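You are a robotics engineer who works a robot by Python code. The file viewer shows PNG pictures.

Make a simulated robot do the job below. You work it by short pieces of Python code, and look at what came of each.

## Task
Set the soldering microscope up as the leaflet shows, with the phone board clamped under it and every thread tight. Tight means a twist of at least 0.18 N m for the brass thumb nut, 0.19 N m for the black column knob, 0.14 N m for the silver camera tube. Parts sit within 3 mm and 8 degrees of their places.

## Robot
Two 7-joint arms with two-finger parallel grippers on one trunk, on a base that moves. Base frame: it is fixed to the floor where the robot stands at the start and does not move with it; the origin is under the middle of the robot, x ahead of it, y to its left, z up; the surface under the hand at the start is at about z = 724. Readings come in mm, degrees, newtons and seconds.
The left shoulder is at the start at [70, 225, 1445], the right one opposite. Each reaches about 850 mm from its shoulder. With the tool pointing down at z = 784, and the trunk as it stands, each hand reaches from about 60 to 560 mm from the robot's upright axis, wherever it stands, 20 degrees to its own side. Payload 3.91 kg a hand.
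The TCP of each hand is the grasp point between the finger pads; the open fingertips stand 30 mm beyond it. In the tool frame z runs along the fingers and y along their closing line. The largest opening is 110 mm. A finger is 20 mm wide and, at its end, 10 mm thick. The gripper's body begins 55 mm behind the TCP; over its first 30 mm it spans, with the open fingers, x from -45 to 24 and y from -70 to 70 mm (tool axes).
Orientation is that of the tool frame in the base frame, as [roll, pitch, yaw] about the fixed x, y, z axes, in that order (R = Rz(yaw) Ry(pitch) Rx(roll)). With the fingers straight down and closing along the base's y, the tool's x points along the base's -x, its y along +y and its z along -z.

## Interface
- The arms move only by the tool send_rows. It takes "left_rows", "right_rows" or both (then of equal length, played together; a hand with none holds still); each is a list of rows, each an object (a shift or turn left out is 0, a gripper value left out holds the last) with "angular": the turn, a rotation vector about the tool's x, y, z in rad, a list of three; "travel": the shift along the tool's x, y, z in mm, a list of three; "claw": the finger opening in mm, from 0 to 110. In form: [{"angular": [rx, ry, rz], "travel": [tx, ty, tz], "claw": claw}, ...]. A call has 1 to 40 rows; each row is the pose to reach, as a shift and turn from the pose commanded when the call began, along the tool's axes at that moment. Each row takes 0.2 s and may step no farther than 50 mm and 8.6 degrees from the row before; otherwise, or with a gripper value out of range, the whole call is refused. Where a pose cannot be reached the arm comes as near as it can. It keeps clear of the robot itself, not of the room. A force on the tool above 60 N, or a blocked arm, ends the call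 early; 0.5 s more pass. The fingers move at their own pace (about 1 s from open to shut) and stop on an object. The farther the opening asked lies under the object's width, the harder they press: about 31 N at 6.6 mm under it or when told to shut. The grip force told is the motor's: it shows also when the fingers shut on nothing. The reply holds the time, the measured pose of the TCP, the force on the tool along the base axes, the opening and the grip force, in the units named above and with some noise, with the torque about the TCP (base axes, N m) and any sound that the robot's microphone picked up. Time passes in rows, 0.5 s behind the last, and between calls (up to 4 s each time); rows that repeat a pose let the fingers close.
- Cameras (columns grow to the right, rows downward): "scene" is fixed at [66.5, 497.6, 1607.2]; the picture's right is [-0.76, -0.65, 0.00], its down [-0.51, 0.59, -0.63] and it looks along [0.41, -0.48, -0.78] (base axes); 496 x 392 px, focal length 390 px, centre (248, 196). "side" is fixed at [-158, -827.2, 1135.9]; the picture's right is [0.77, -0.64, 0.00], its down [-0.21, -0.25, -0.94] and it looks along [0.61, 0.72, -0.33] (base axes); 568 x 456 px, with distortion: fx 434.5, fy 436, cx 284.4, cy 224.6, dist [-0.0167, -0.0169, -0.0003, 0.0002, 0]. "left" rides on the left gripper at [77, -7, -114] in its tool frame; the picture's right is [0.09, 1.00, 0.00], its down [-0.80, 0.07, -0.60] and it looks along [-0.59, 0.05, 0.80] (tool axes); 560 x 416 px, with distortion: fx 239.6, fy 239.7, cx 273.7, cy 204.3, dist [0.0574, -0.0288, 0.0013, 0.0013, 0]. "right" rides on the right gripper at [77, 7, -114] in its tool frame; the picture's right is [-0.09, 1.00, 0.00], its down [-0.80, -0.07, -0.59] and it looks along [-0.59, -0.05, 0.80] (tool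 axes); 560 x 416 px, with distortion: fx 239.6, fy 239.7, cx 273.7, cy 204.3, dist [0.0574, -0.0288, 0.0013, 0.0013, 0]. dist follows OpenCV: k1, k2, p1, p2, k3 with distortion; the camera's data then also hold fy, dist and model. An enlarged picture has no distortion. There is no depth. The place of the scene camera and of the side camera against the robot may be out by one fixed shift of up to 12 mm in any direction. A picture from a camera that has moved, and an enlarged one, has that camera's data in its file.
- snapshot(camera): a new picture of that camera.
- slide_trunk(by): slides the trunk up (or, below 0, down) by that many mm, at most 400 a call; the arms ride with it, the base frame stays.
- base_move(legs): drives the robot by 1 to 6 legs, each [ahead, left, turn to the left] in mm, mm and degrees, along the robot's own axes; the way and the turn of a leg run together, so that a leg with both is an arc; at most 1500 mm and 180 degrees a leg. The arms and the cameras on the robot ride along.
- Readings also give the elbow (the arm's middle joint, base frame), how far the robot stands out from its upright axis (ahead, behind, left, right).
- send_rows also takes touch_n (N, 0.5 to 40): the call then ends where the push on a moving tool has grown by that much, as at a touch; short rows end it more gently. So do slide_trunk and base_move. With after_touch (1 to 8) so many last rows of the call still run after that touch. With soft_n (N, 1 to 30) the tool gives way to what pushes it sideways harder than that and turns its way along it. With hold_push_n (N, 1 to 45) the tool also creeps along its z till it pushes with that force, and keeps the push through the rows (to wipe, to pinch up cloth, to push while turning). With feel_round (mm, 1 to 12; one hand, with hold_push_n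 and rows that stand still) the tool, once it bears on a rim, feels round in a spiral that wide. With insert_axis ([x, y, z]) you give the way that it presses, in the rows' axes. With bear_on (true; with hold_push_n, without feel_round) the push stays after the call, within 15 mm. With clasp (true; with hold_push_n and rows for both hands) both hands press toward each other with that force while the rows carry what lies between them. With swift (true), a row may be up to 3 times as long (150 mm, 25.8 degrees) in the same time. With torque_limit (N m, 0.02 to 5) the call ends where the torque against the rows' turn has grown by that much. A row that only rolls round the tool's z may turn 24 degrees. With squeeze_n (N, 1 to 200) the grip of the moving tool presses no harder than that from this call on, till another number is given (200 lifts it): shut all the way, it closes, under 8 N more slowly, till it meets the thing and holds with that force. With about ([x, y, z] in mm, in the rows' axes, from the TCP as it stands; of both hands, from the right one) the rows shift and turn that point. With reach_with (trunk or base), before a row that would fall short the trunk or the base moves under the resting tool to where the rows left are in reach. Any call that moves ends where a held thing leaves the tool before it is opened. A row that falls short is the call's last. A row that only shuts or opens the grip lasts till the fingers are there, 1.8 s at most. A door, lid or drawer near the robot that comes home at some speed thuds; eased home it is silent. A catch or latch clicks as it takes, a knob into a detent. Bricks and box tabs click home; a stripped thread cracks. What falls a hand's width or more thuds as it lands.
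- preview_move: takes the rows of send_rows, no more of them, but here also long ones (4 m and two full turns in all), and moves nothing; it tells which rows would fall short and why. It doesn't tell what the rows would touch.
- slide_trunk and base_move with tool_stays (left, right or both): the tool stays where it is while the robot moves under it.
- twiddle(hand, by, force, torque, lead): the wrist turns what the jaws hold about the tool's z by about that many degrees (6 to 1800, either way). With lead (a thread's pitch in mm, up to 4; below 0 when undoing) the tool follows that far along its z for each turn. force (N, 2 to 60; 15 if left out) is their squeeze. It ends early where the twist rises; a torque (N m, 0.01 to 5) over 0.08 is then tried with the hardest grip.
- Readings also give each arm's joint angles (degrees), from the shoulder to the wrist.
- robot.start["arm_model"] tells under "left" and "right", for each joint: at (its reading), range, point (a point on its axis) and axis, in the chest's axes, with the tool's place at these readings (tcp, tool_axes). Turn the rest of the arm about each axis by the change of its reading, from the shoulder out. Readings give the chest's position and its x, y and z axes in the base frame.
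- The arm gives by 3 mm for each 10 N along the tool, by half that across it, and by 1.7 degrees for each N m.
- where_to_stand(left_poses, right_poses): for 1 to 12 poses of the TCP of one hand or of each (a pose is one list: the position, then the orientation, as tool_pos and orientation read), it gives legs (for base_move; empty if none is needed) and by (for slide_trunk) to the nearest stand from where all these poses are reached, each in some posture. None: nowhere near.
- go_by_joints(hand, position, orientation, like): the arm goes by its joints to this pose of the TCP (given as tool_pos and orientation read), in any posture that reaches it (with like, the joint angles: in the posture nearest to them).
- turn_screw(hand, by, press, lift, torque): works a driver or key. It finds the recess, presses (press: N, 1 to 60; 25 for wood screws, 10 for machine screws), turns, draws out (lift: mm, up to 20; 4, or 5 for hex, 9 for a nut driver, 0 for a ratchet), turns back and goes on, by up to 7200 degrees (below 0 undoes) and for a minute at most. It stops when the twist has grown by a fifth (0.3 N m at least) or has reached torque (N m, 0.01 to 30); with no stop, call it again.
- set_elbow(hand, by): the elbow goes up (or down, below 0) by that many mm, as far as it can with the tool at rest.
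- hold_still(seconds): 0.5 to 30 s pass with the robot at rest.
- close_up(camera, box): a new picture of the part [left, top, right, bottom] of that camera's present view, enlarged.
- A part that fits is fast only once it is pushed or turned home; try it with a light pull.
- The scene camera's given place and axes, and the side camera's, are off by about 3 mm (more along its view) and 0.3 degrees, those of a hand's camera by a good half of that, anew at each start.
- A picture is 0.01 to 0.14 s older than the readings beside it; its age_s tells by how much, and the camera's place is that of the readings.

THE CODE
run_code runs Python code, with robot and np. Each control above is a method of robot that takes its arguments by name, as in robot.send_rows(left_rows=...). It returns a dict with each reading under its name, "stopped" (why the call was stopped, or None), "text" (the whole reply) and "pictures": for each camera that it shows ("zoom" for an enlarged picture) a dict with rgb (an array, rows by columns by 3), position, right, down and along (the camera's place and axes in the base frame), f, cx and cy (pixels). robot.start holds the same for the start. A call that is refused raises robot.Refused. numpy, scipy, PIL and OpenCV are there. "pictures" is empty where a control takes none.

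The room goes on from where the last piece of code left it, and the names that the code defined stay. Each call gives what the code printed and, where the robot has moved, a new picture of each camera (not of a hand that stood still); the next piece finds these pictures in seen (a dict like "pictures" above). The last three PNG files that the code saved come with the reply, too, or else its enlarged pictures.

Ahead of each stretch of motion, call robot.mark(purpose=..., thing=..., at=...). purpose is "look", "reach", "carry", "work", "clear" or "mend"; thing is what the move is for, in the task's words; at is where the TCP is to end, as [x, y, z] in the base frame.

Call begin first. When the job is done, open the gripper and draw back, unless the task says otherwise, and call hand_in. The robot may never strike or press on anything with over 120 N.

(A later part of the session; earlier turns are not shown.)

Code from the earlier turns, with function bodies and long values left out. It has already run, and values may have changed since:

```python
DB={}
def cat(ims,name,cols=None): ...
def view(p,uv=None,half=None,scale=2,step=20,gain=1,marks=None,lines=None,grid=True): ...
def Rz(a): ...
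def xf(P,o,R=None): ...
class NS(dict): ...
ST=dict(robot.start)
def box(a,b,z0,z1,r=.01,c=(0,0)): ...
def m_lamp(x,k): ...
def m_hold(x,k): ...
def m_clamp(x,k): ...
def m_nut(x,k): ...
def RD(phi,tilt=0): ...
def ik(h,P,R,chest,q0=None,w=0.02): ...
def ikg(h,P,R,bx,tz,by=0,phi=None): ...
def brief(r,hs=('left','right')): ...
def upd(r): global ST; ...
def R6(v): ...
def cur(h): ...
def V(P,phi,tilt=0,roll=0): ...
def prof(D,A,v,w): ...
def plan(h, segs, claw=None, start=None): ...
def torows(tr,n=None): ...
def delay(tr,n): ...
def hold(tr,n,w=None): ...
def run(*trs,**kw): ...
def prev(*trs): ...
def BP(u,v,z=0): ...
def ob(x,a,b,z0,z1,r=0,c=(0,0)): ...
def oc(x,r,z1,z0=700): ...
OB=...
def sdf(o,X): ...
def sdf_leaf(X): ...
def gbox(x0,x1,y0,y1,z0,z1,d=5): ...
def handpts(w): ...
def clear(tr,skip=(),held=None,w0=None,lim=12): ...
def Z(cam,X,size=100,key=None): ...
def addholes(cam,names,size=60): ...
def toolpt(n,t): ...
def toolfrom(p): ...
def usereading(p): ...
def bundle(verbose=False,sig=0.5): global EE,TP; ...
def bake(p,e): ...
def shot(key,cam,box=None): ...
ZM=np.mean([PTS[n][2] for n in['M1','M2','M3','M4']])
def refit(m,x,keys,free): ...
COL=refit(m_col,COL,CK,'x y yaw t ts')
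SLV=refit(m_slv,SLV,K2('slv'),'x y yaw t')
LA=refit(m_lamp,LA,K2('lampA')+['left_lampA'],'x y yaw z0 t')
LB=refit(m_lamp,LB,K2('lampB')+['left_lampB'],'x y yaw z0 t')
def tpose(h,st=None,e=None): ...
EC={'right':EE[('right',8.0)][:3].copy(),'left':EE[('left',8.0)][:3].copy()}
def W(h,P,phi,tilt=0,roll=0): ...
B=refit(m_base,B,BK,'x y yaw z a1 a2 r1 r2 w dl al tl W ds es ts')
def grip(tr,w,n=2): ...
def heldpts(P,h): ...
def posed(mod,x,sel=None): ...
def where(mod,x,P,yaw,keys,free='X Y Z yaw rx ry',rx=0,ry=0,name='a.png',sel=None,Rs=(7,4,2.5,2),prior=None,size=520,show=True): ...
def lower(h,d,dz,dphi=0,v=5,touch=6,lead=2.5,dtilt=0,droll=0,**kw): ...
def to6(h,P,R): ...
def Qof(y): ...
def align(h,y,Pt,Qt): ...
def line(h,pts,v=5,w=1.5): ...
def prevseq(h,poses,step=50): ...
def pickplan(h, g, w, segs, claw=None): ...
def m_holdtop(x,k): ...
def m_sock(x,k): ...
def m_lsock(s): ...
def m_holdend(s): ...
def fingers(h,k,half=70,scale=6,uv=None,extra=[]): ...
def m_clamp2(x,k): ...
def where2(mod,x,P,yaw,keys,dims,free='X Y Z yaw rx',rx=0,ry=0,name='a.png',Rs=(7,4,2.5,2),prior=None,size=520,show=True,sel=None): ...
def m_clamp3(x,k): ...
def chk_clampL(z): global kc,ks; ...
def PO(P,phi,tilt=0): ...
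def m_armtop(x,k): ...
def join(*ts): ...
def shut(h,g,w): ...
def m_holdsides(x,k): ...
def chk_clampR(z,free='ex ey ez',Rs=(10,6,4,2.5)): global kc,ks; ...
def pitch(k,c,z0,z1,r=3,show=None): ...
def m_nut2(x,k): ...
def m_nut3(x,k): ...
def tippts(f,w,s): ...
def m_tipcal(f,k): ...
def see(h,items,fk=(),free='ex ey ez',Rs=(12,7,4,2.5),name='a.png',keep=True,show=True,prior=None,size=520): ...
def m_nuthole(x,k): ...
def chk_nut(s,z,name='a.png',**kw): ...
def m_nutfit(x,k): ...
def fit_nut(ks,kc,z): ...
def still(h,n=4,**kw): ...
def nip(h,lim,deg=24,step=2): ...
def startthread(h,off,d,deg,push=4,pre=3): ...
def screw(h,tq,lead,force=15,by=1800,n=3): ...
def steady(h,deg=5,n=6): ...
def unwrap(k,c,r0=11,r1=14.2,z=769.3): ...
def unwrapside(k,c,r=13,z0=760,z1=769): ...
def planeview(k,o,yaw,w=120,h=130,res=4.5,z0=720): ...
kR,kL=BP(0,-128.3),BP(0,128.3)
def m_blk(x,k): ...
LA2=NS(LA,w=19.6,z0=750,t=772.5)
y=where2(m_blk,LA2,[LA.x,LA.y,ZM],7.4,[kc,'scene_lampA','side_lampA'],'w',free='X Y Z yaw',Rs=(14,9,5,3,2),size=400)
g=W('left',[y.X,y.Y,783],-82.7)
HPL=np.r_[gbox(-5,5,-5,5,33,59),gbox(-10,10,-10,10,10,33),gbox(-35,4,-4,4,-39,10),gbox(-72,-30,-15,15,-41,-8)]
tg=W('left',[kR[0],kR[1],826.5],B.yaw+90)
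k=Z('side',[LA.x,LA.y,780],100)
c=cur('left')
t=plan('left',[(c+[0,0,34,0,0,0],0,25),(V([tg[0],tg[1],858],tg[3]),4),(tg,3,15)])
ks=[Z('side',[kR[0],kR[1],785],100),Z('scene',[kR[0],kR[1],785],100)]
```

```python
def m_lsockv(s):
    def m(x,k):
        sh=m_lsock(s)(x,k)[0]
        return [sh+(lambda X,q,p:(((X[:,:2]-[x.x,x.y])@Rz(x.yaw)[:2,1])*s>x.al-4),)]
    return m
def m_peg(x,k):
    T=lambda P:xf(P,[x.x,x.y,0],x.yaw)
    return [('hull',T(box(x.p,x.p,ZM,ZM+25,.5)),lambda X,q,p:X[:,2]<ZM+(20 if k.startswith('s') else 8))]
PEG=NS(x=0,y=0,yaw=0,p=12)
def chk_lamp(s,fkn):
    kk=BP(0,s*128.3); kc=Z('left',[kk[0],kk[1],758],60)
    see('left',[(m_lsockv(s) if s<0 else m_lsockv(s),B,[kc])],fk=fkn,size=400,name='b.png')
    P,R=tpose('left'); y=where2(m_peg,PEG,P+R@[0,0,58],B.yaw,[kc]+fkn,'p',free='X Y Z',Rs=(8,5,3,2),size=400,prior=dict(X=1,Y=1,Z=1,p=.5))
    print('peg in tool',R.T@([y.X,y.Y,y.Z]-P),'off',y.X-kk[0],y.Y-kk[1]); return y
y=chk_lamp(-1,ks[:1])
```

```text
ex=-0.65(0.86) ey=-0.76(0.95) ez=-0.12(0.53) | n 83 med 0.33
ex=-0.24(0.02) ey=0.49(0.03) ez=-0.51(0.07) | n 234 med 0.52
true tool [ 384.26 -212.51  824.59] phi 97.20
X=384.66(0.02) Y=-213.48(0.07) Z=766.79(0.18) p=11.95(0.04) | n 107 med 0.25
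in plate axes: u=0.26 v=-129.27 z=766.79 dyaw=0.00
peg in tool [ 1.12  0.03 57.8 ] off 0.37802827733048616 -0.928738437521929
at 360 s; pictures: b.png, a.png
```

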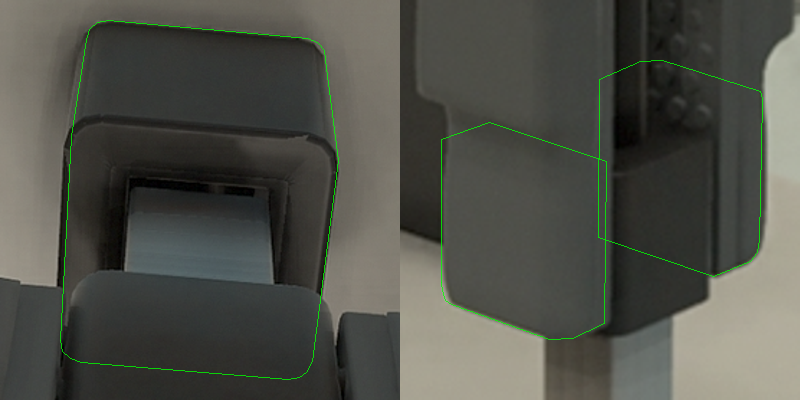

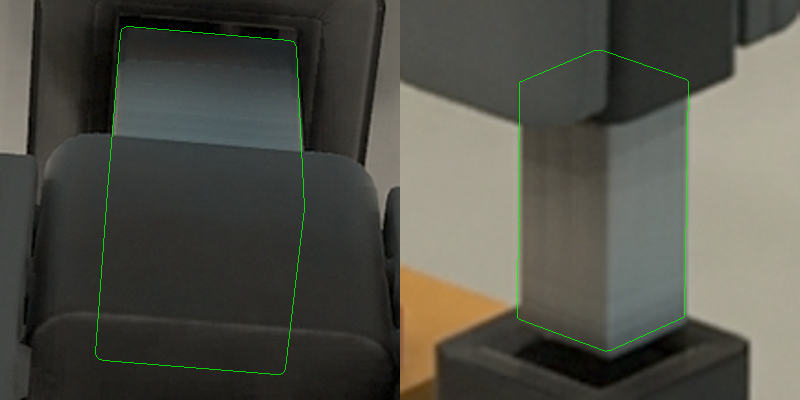

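```python
r=lower('left',[-.3,.8],28.6,dphi=.15,v=4.5,touch=10,lead=1.5)
k=Z('side',[kR[0],kR[1],775],100); view(DB[k],(284,226),120,3,grid=False,gain=1.5).save('a.png')
```

```text
t=362.1 stop=None
 left P[385.0, -213.5, 796.0] O[-179.7, 0.3, -82.4] F[1.8, 2.0, -0.2] T[0.08, -0.06, -0.02] w=19.1 g=30.8 q[-1, -6, -69, 70, 13, -76, 154] 
 chest [178.8, -73.6, 1391.2] ["left joints allow a turn about the tool's z of: [140.0, 0.0]", 'stops so far: 2']
 err left [ 0.8  -1.3  -0.5   0.25  0.2   0.  ]
at 362 s; pictures: scene, left, side, a.png
```

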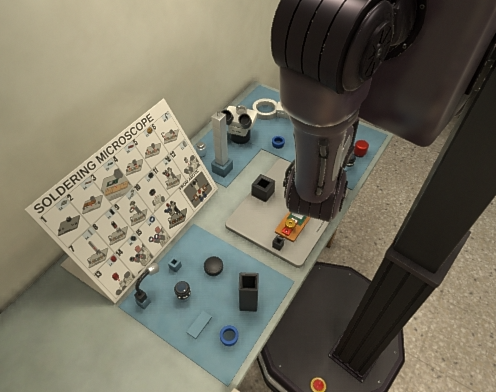

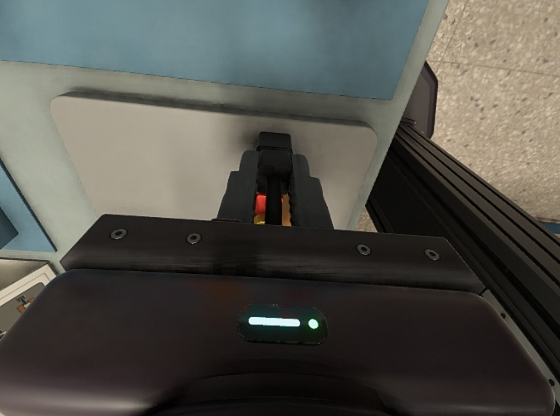

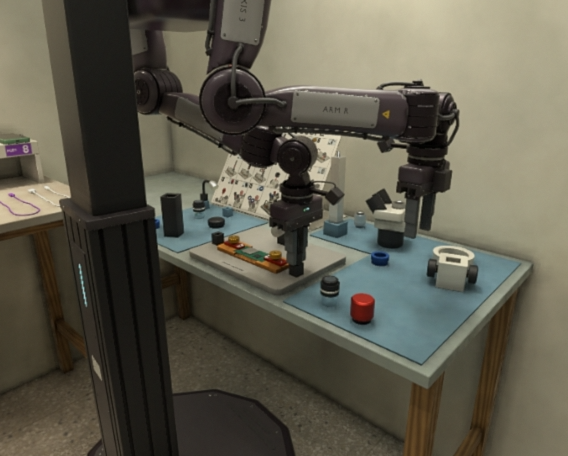

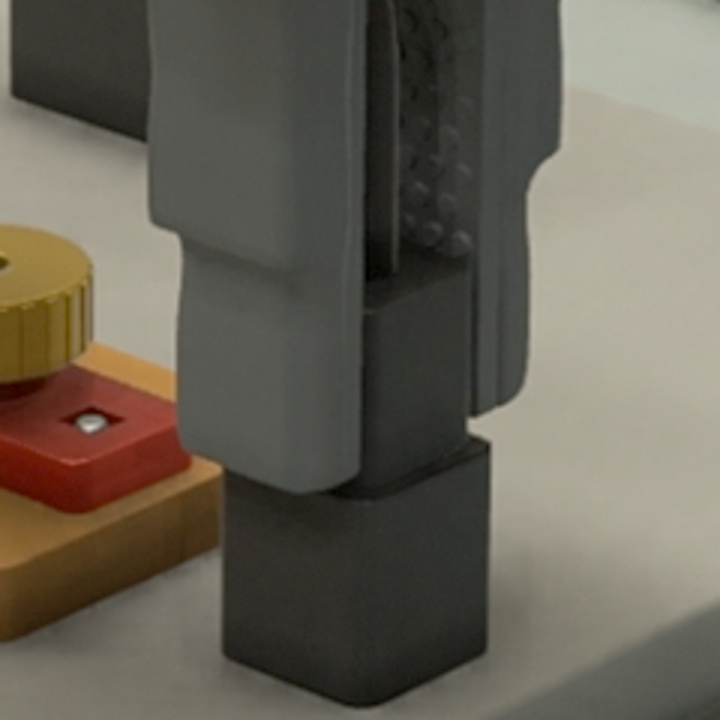

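```python
robot.mark(purpose='work',thing='lamp (right)',at=[kR[0],kR[1],796])
z0=ST['left_tool_pos'][2]
r=still('left',5,hold_push_n=10)
k=Z('side',[kR[0],kR[1],775],100); view(DB[k],(284,226),120,3,grid=False,gain=1.5).save('a.png')
```

```text
t=363.3 stop=None
 left P[385.0, -213.6, 795.9] O[-179.7, 0.5, -82.4] F[2.0, 4.5, 9.1] T[0.23, -0.03, -0.03] w=19.1 g=31.2 q[0, -6, -69, 70, 13, -76, 154] 
 chest [177.7, -73.2, 1391.2] ["left joints allow a turn about the tool's z of: [130.0, 0.0]", 'stops so far: 2']
 err left [ 0.  -0.1 -0.1  0.   0.2  0. ]
at 363 s; pictures: scene, side, a.png
```

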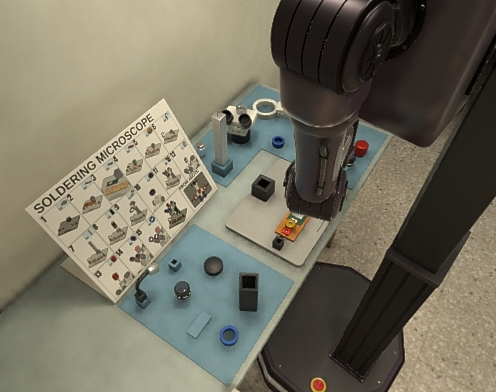

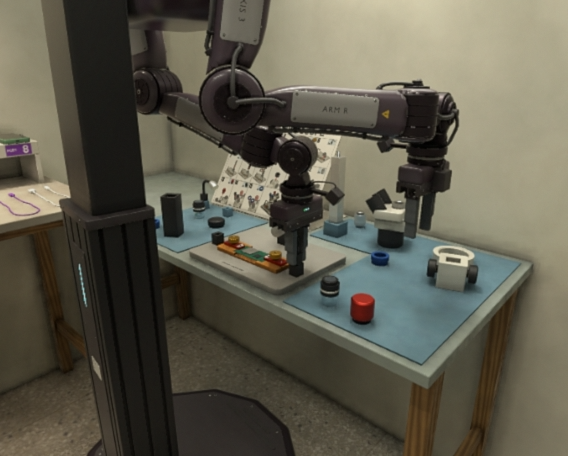

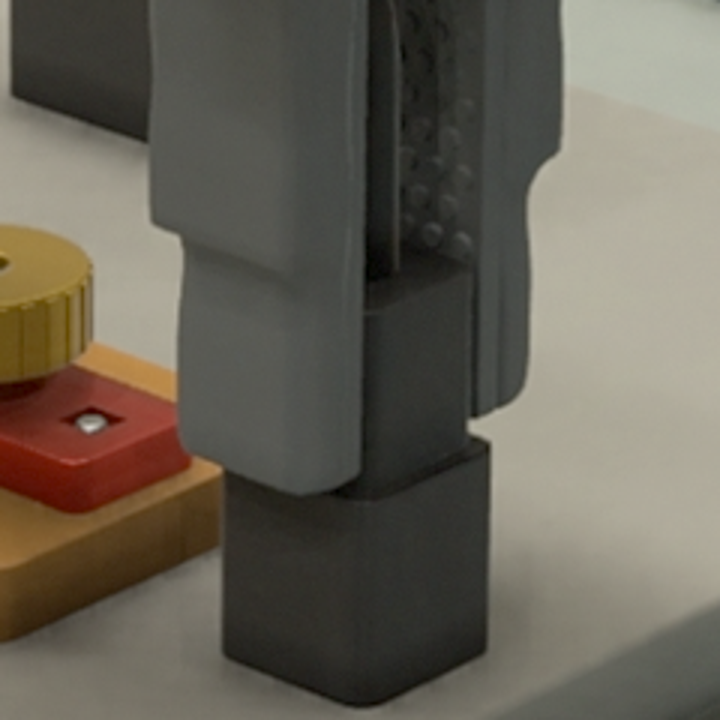

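```python
def lampob(tag,s):
    OB[tag]=ob(B,20,20,700,787,2,(0,s*128.3));OB[tag+'n']=ob(B,9,45,787,836,4,(0,s*108));OB[tag+'h']=ob(B,29,42,805,838,12,(0,s*77))
lampob('lampR',-1)
c=cur('left'); a=c+[0,0,2,0,0,0]
EC['left']=np.array([-.3,.5,0.])
g=W('left',[LB.x,LB.y,783],-82.8)
t=pickplan('left',a,42,[(V(a[:3]+[0,0,88],a[3]),0,32),(V([g[0],g[1],884],g[3]),2),(g,3.5,26)])
clear(t,skip=['sockR'],w0=42); prev(t)
robot.mark(purpose='reach',thing='lamp (left)',at=list(g[:3]))
r=run(t)
kc=Z('left',[LB.x,LB.y,765],70); fk=[Z('side',[LB.x,LB.y,765],100),Z('scene',[LB.x,LB.y,765],100)]
see('left',[],fk=fk,size=400,name='b.png'); bake(DB[kc],EE[('left',ST['time'])])
y=where2(m_blk,NS(LA2,w=19.45),[LB.x,LB.y,ZM],7.2,[kc,'scene_lampB','side_lampB'],'',free='X Y Z yaw',Rs=(14,9,5,3,2),size=400)
P,R=tpose('left'); print(R.T@([y.X,y.Y,y.Z+772.5-ZM]-P))
```

```text
clear left 34 rows {'lampR': (11.2, 1), 'lampB': (10.7, 34), 'standB': (9.2, 34)}
34 rows: every row is in reach
t=371.9 stop=None
 left P[499.6, 365.6, 777.0] O[-179.7, 0.4, 97.3] F[-0.4, 0.3, 0.3] T[0.02, 0.02, 0.03] w=42.0 g=0.1 q[-10, 17, 26, 73, -48, -62, -62] 
 chest [178.3, -70.8, 1393.0] ["left joints allow a turn about the tool's z of: [170.0, -200.0]", 'stops so far: 2']
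 err left [-0.22  0.96 -6.    0.1   0.4  -0.3 ]
ex=-0.57(0.08) ey=0.33(0.06) ez=-0.76(0.14) | n 108 med 0.23
true tool [499.03 365.93 776.24] phi -82.70
X=499.54(0.03) Y=364.88(0.04) Z=722.56(0.08) yaw=7.10(0.17) | n 285 med 0.33
in plate axes: u=188.30 v=429.61 z=722.56 dyaw=-0.26
[-1.08  0.39  4.02]
at 372 s; pictures: scene, left, side, b.png, a.png
```

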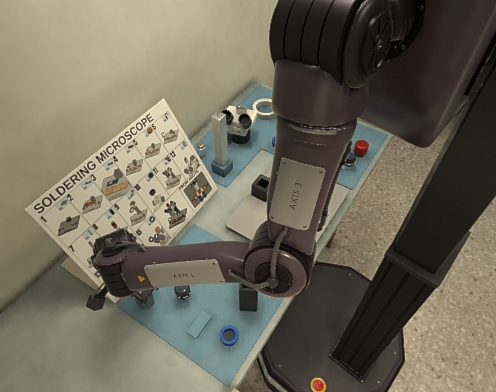

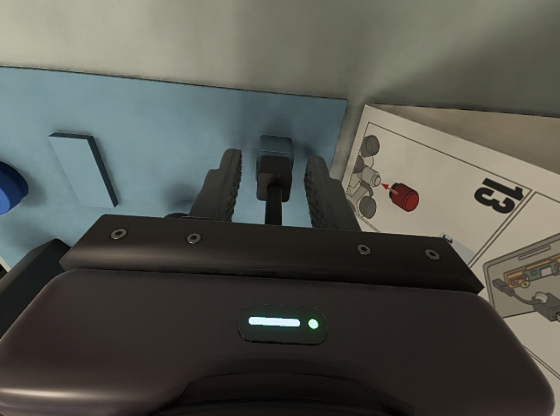

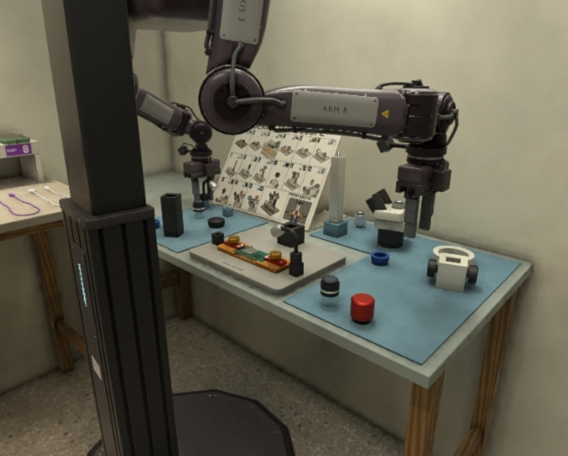

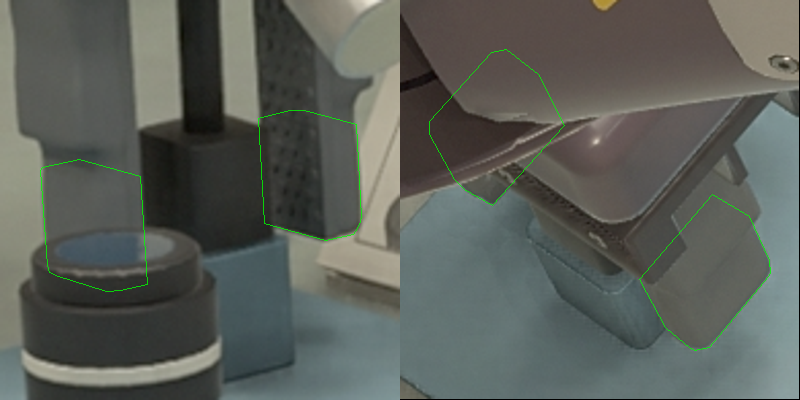

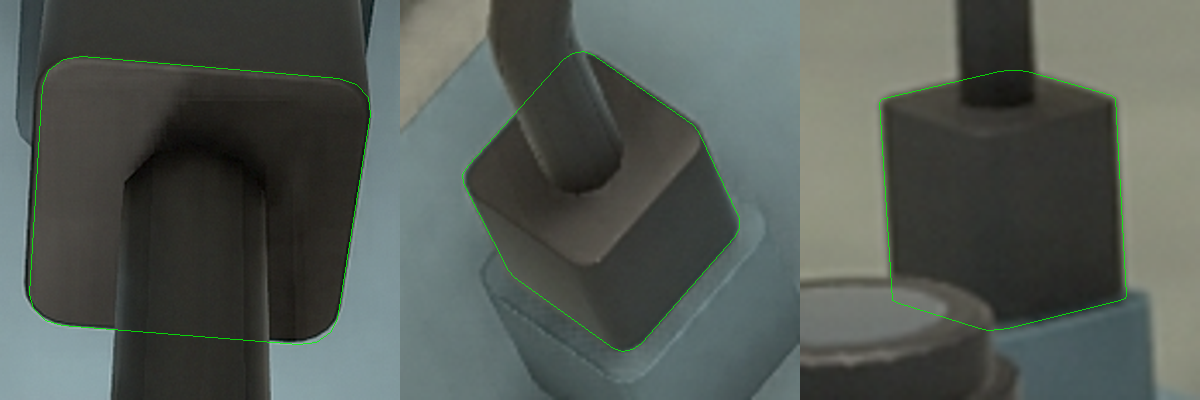

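```python
g=W('left',[y.X,y.Y,782.8],-82.8)
EC['left']=np.array([-.3,.3,-.2])
tg=W('left',[kL[0],kL[1],825.5],B.yaw-90)
t=pickplan('left',g,8,[(g+[0,0,34,0,0,0],0,14),(g+[0,0,66,0,0,0],1.5,25),(V([tg[0],tg[1],849],tg[3]),2),(tg,2.5,15)])
t['X']=np.insert(t['X'],1,g,0); t['W']=[None]+t['W']
for n in('lampB','lampBn','lampBh'): del OB[n]
clear(t,skip=['standB'],held=HPL,w0=20,lim=20)
robot.mark(purpose='carry',thing='lamp (left)',at=[kL[0],kL[1],797])
r=run(t)
ks=[Z('side',[kL[0],kL[1],785],100),Z('scene',[kL[0],kL[1],785],100)]
y=chk_lamp(1,ks[:1])
```

```text
clear left 19 rows {'held:table': (-1.7, 1), 'held:eyeL': (16.0, 11), 'held:sockL': (3.0, 19)}
t=377.0 stop=None
 left P[349.4, 43.3, 822.8] O[179.8, 0.3, 97.3] F[0.2, 0.4, 0.0] T[0.02, 0.0, 0.02] w=19.2 g=30.9 q[-28, 31, -40, 112, -8, -70, -26] 
 chest [178.3, -71.9, 1390.9] ["left joints allow a turn about the tool's z of: [260.0, -140.0]", 'stops so far: 2']
 err left [-2.3   1.67 -2.9  -0.06  0.3   0.2 ]
ex=0.29(0.27) ey=0.27(0.46) ez=-0.18(0.20) | n 72 med 0.28
ex=0.15(0.02) ey=-0.27(0.03) ez=0.02(0.09) | n 222 med 0.40
true tool [349.55  43.03 822.82] phi -82.70
X=350.08(0.02) Y=41.75(0.05) Z=763.16(0.11) p=12.42(0.04) | n 79 med 0.20
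in plate axes: u=-1.33 v=128.29 z=763.16 dyaw=0.00
peg in tool [-1.02  0.15 59.67] off -1.3204286771651255 -0.18163154997711928
at 377 s; pictures: scene, left, side, b.png, a.png
```

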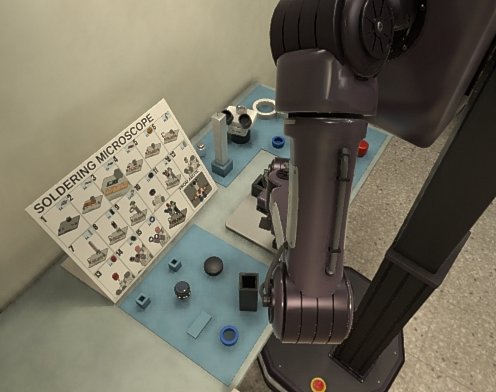

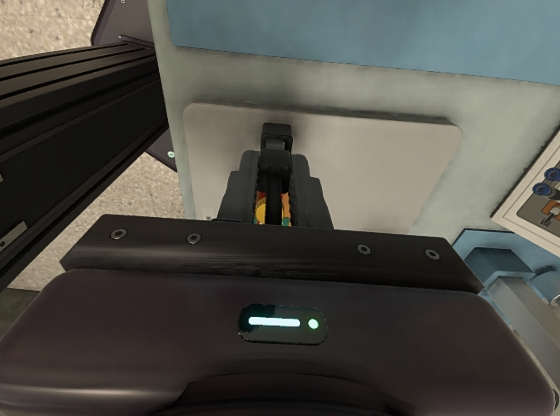

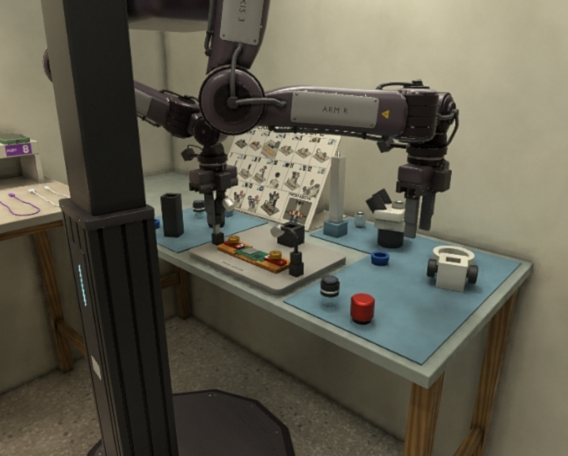

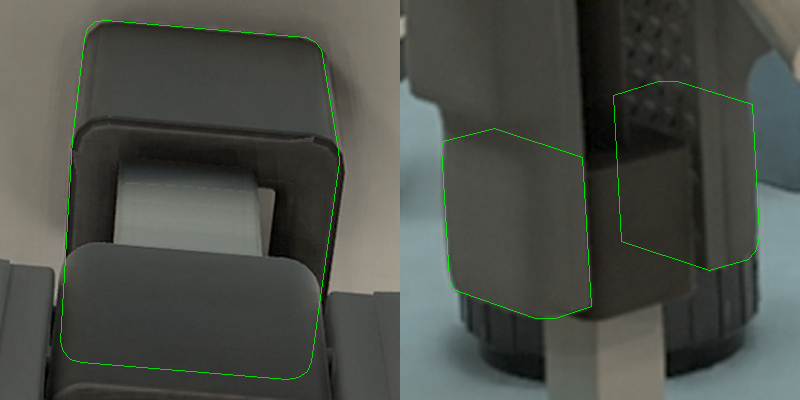

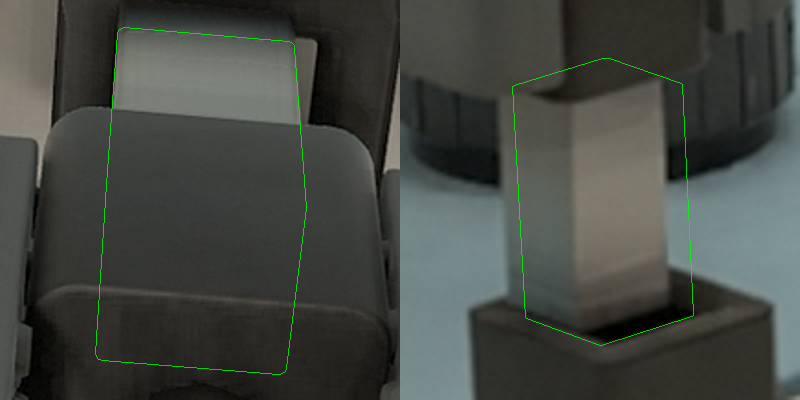

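```python
kc=[k for k in DB if k.startswith('left_')][-1]; P,R=tpose('left')
y=where(m_peg,PEG,P+R@[1,0,57.8],B.yaw,[kc]+ks[:1],free='X Y Z',Rs=(4,3,2),size=400,prior=dict(X=1,Y=1,Z=1))
print('peg in tool',R.T@([y.X,y.Y,y.Z]-P),'off',y.X-kL[0],y.Y-kL[1])
```

```text
X=349.62(0.02) Y=43.58(0.04) Z=764.40(0.09) | n 101 med 0.55
in plate axes: u=-1.55 v=130.16 z=764.40 dyaw=0.00
peg in tool [ 0.84 -0.07 58.42] off -1.776273851739063 1.645064537320998
at 377 s; pictures: a.png
```

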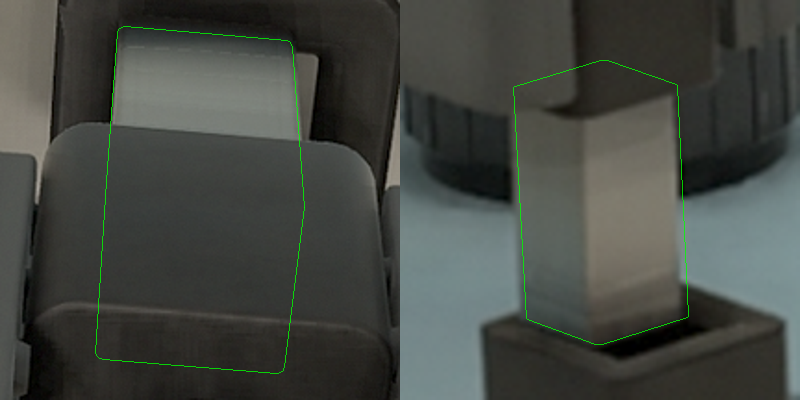

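```python
r=lower('left',[1.8,-1.8],28.6,v=4.6,touch=12,lead=0.1)
k=Z('side',[kL[0],kL[1],775],100); view(DB[k],(284,226),120,3,grid=False,gain=1.5).save('a.png')
```

```text
t=378.9 stop=None
 left P[353.6, 39.7, 797.0] O[179.9, -0.1, 97.3] F[0.1, 3.2, 5.9] T[0.14, 0.03, -0.03] w=19.2 g=31.6 q[-25, 30, -42, 106, -6, -67, -28] 
 chest [177.1, -72.3, 1391.8] ["left joints allow a turn about the tool's z of: [260.0, -130.0]", 'stops so far: 2']
 err left [ 2.4 -1.8  2.8  0.  -0.4 -0.1]
at 379 s; pictures: scene, left, side, a.png
```

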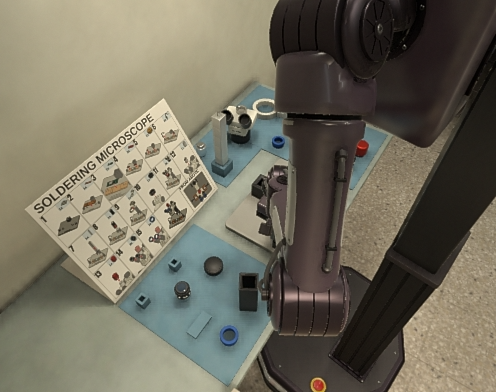

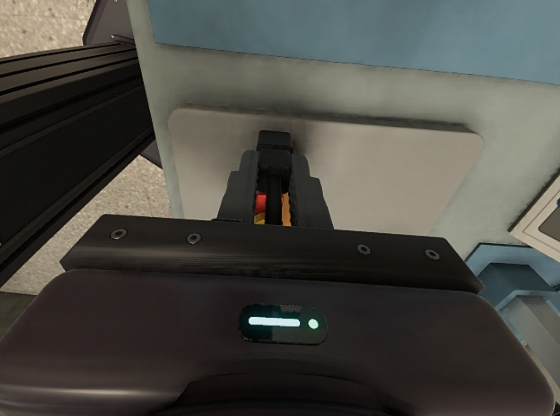

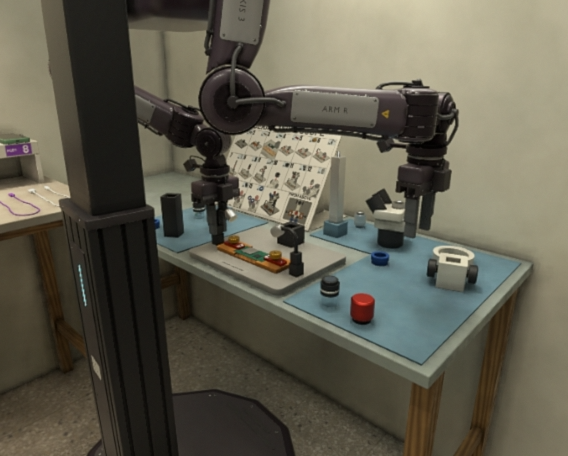

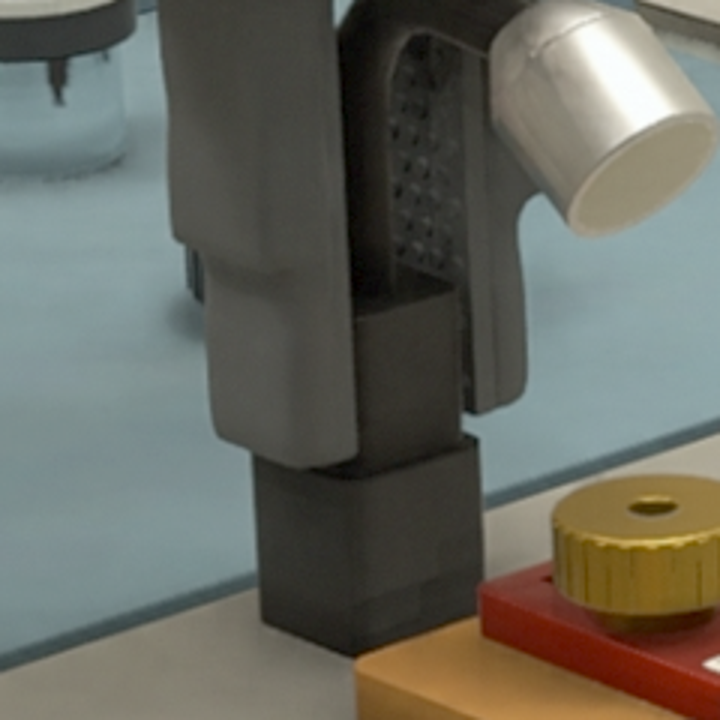

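```python
lampob('lampL',1)
def cmdpose(h):
    c=cur(h); F=np.array(ST[h+'_force']); c[:3]-=F*[.2,.2,.45]*(np.linalg.norm(F)>2.5); return c
def rebase(tr,h=None):
    # rows count from the commanded pose, which lies deeper than the measured one under load
    X=tr['X'].copy(); X[0]=cmdpose(tr['h']); return dict(tr,X=X)
c=cur('left'); gL=W('left',[SLV.x,SLV.y,SLV.t+16],SLV.yaw-90)
tL=rebase(pickplan('left',c,42,[(V(c[:3]+[0,0,88],c[3]),0,32),(V([gL[0],gL[1],887],gL[3]),2),(gL,2,18)],claw=[(.3,64)]))
EC['right']=np.array([-.3,0,-.5])
gR=W('right',[COL.x,COL.y,902],7.5-90); e=Rz(7.5)@[0,-75,0]
tR=plan('right',[(gR+np.r_[e[:2],10,0,0,0],0),(gR,2.5,26)],claw=[(0,58)])
clear(tL,skip=['sockL'],w0=42); clear(tR,lim=20); prev(tL,tR)
```

```text
clear left 14 rows {'lampL': (10.0, 1), 'slv': (11.3, 14)}
clear right 13 rows {'headE': (12.6, 7), 'col': (10.5, 13)}
14 rows: every row is in reach
at 379 s; pictures: scene, side
```

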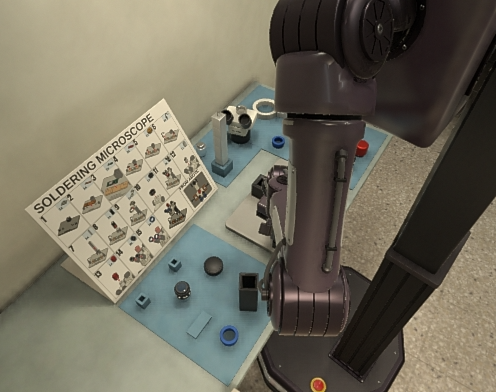

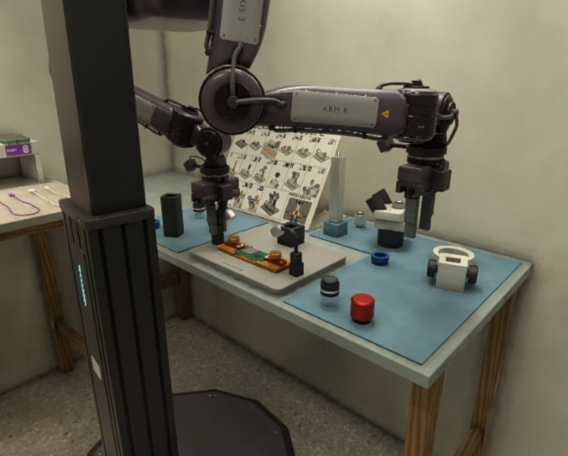

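```python
robot.mark(purpose='reach',thing='column (right hand), black sleeve (left hand)',at=list(gR[:3]))
r=run(tL,delay(tR,1))
fk=[Z('side',[COL.x,COL.y,885],100),Z('scene',[COL.x,COL.y,885],100)]
shot('rk2','right',[150,40,400,226])
cat([view(DB[k],(280,210),190,1.45,grid=False,gain=1.3) for k in['rk2']+fk],'a.png')
see('right',[],fk=fk[:1],size=400,name='b.png')
```

```text
t=382.1 stop=None
 left P[311.4, 206.1, 851.2] O[-179.8, 0.3, 129.1] F[-0.2, -0.4, 0.0] T[-0.02, 0.0, 0.01] w=64.2 g=0.0 q[-57, 0, 15, 121, -29, -62, -33]
 right P[653.2, -68.8, 902.6] O[-179.8, -0.1, 97.4] F[0.3, -0.2, -0.9] T[-0.01, 0.0, 0.03] w=58.2 g=0.0 q[15, -8, -25, 73, -16, -90, 126] 
 chest [177.6, -71.7, 1391.1] ["left joints allow a turn about the tool's z of: [210.0, -30.0]", "right joints allow a turn about the tool's z of: [40.0, -360.0]", 'stops so far: 2']
 err left [-0.7   2.04  1.49 -0.26  0.3  -0.2 ]
 err right [ 1.34  0.73  0.1  -0.1  -0.1  -0.2 ]
ex=-0.26(0.44) ey=-0.24(0.41) ez=-0.86(0.16) | n 72 med 0.19
true tool [652.94 -69.04 901.74] phi -82.60
at 382 s; pictures: scene, right, left, side, a.png, b.png
```

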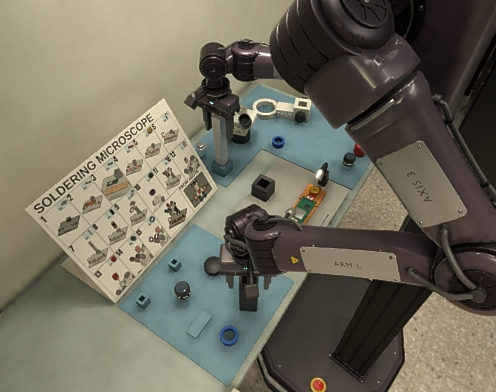

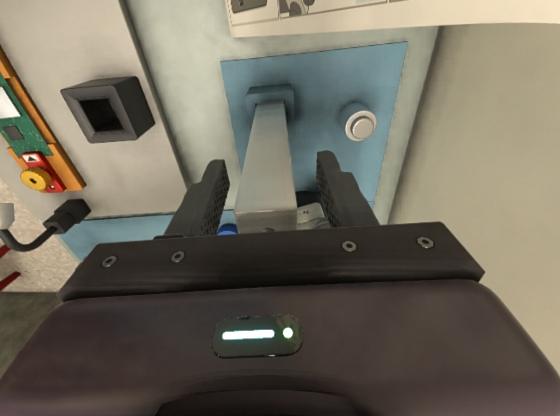

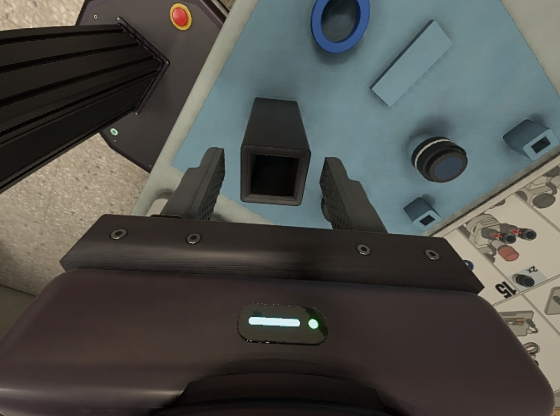

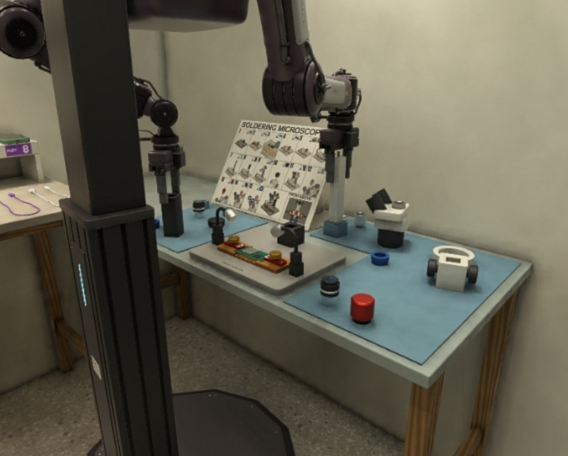

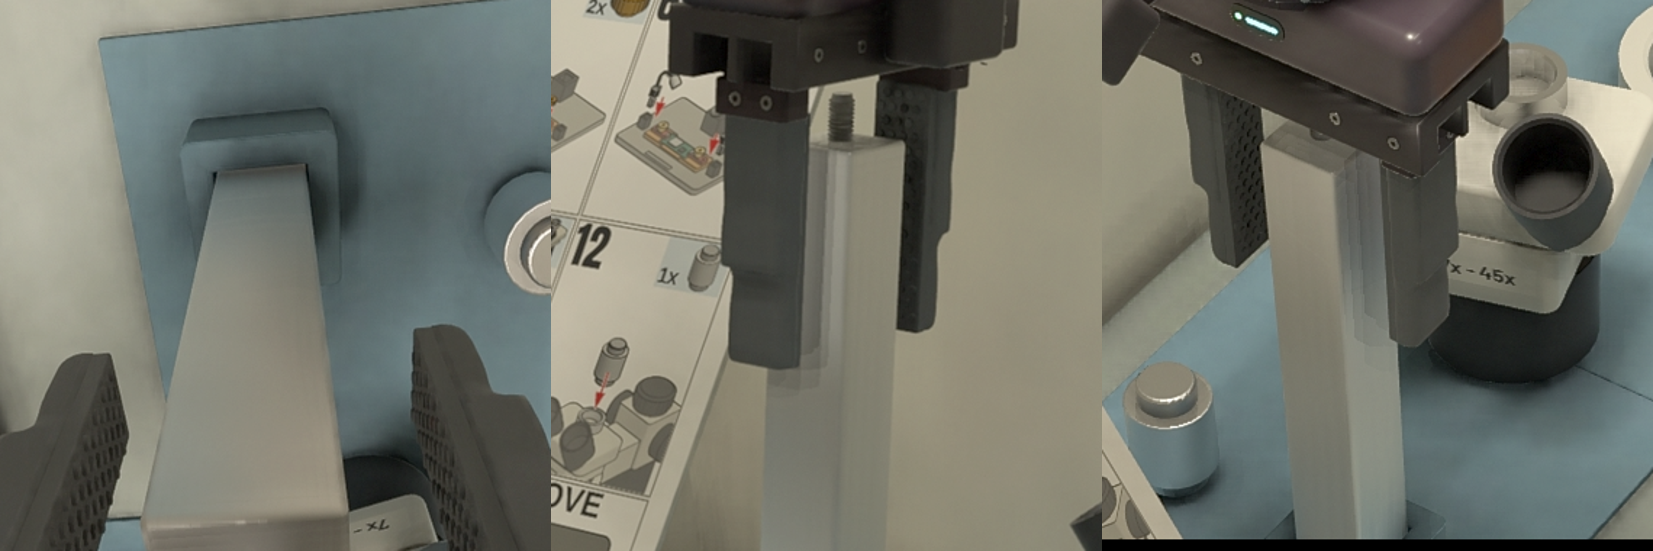

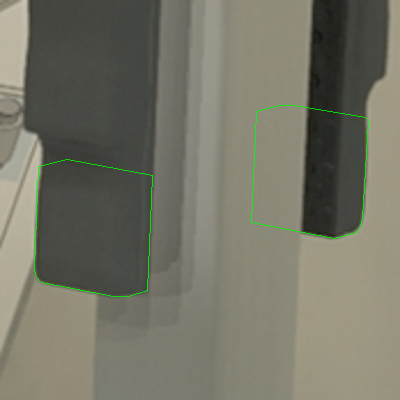

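```python
see('right',[],fk=fk,size=400,name='b.png')
g=W('right',[COL.x,COL.y,901.8],7.5-90)
HPC=gbox(-14,14,-14,14,-31,179)
kS=BP(125.26,0)
EC['right']=np.array([-.3,-.2,-.6])
tg=W('right',[kS[0],kS[1],901.8-ZM+787.5],B.yaw-90)
t=pickplan('right',g,14,[(g+[0,0,42,0,0,0],0,14),(V([g[0],g[1],tg[2]+5],g[3]),2,22),(V([tg[0],tg[1],tg[2]+5],tg[3]),1.5,32),(tg,2,10)])
del OB['col']
clear(t,skip=['colstand','table'],held=HPC,w0=28,lim=20); prev(t)
robot.mark(purpose='carry',thing='column',at=[kS[0],kS[1],916.5])
r=run(t)
ks=[Z('side',[kS[0],kS[1],800],100),Z('scene',[kS[0],kS[1],800],100)]
kt=[Z('side',[kS[0],kS[1],950],100),Z('scene',[kS[0],kS[1],950],100)]
cat([view(DB[k],(280,210),190,1.1,grid=False,gain=1.3) for k in ks+kt],'a.png')
```

```text
ex=-0.39(0.07) ey=-0.36(0.07) ez=-0.81(0.07) | n 135 med 0.20
true tool [652.81 -69.16 901.79] phi -82.60
clear right 14 rows {'held:sock': (5.4, 14)}
14 rows: every row is in reach
t=386.4 stop=None
 right P[489.7, -70.0, 965.6] O[179.6, 0.2, 97.5] F[-0.2, -0.2, -5.0] T[-0.01, -0.01, -0.03] w=28.0 g=31.1 q[-4, 8, -46, 112, 7, -103, 122] 
 chest [177.1, -70.8, 1390.3] ["right joints allow a turn about the tool's z of: [90.0, -110.0]", 'stops so far: 2']
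 err right [-2.67 -0.94 -1.47  0.14  0.2   0.4 ]
at 386 s; pictures: scene, right, side, b.png, a.png
```

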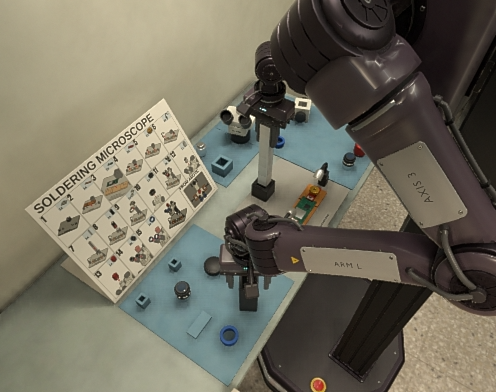

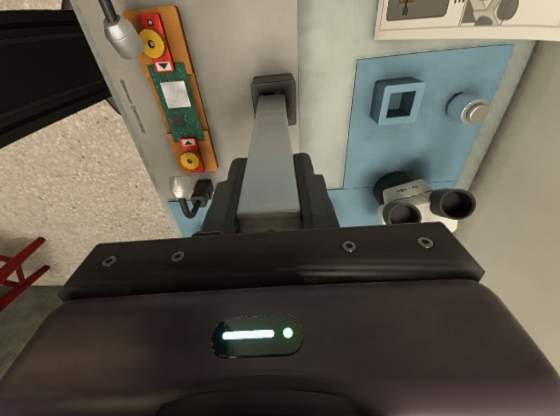

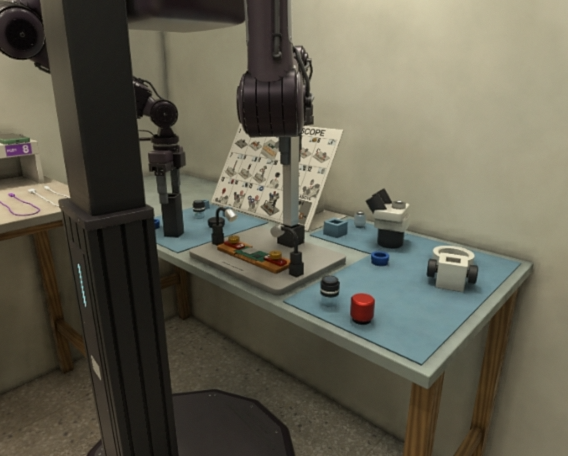

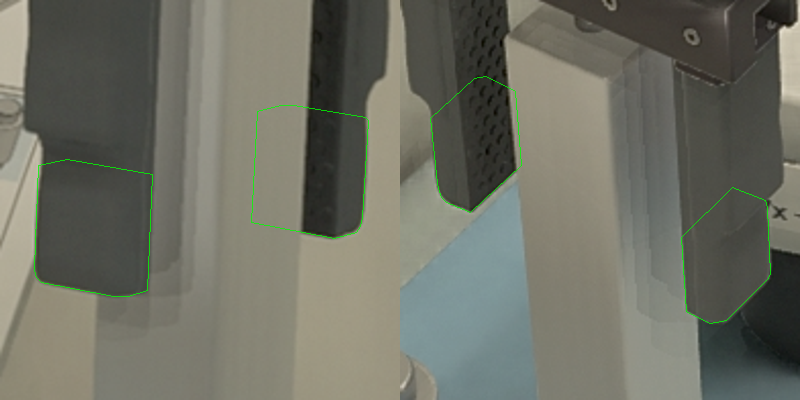

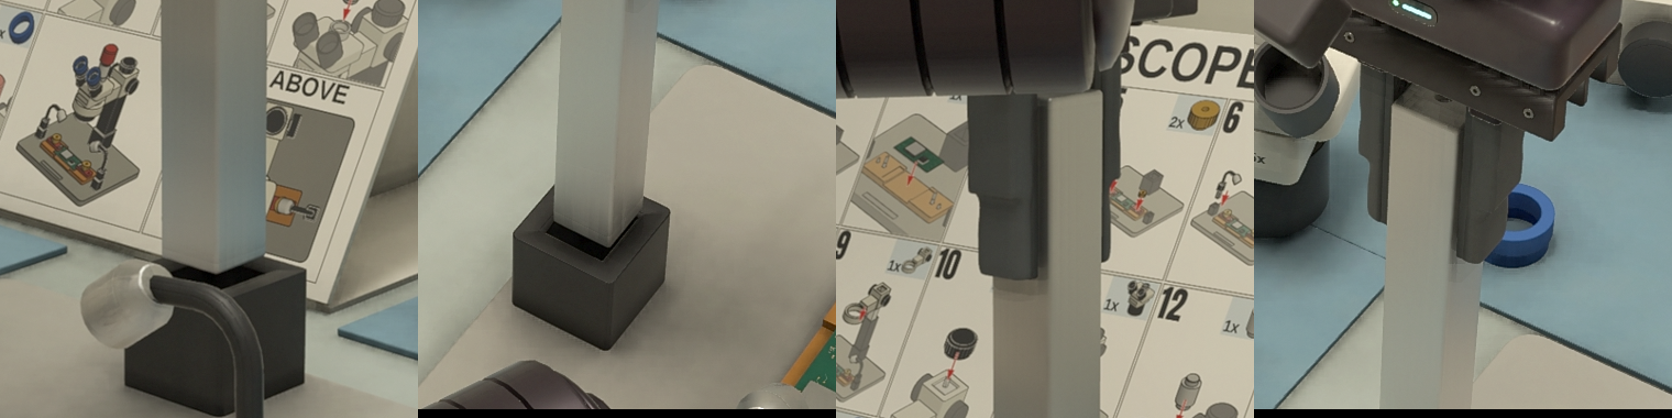

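```python
def m_colheld(x,k):
    T=lambda P:xf(P,[x.x,x.y,0],x.yaw)
    return [('hull',T(box(27.9,27.9,ZM,x.t,1)),lambda X,q,p:X[:,2]<865)]
y=where(m_colheld,COL,[kS[0]-1,kS[1],786],B.yaw,ks+kt,free='X Y Z rx ry',Rs=(10,6,4,2.5,2),size=400)
print(y.X-kS[0],y.Y-kS[1])
```

```text
X=490.20(0.05) Y=-70.62(0.06) Z=789.03(0.07) rx=0.08(0.04) ry=-0.45(0.04) | n 595 med 0.27
in plate axes: u=123.24 v=-1.11 z=789.03 dyaw=0.00
-1.86181948396802 -1.3610360429233026
at 386 s; pictures: a.png
```

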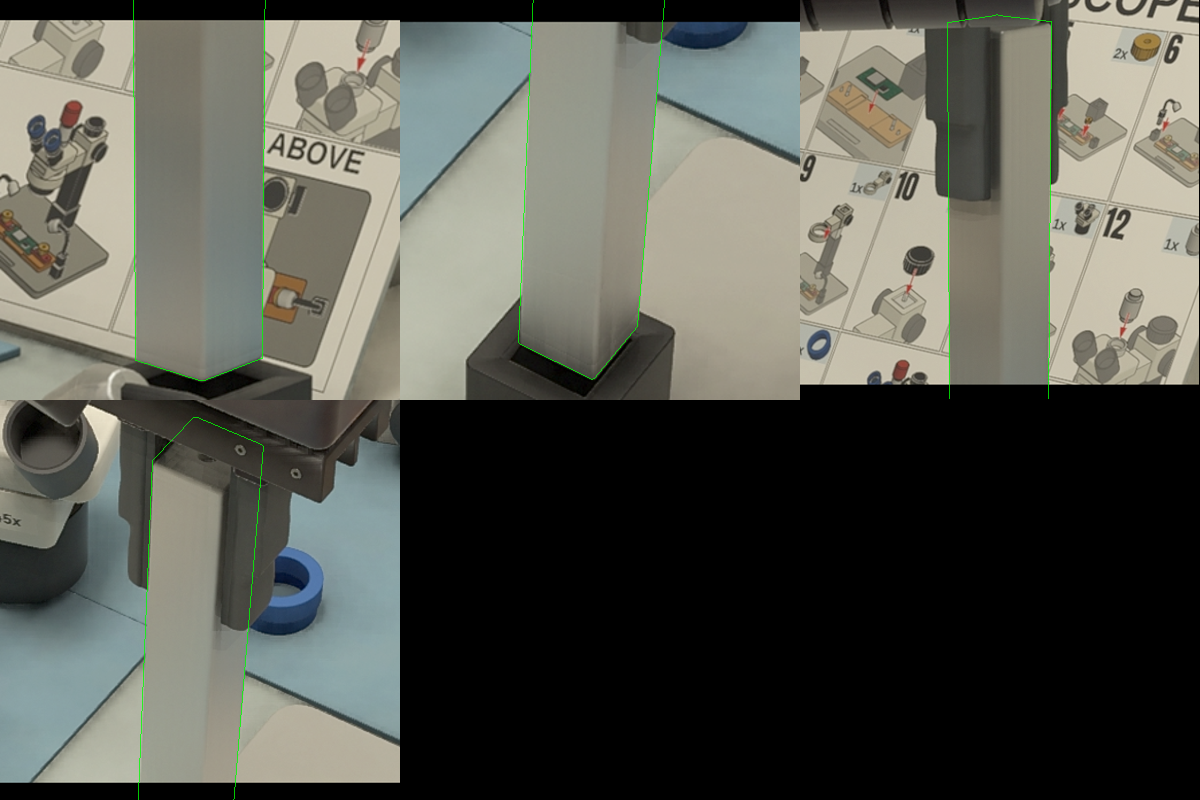

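```python
a=align('right',y,[kS[0],kS[1],785.5],Rz(B.yaw)); b=a-[0,0,785.5-738.5,0,0,0]; z0=cur('right')[2]
r=run(line('right',[a,b],v=4.8),touch_n=12)
ks=[Z('side',[kS[0],kS[1],800],100),Z('scene',[kS[0],kS[1],800],100)]
print('foot about',789-(z0-cur('right')[2]))
cat([view(DB[k],(280,210),190,1.6,grid=False,gain=1.3) for k in ks],'a.png')
```

```text
t=389.1 stop=None
 right P[493.7, -69.0, 915.3] O[-179.7, 0.3, 97.3] F[-0.8, -0.8, -1.5] T[-0.08, 0.09, 0.0] w=28.0 g=31.0 q[-5, 6, -45, 104, 8, -96, 120] 
 chest [176.4, -70.6, 1391.1] ["right joints allow a turn about the tool's z of: [100.0, -130.0]", 'stops so far: 2']
 err right [ 0.78 -0.79  0.23 -0.2   0.02 -0.25]
foot about 738.6999999999999
at 389 s; pictures: scene, right, side, a.png
```

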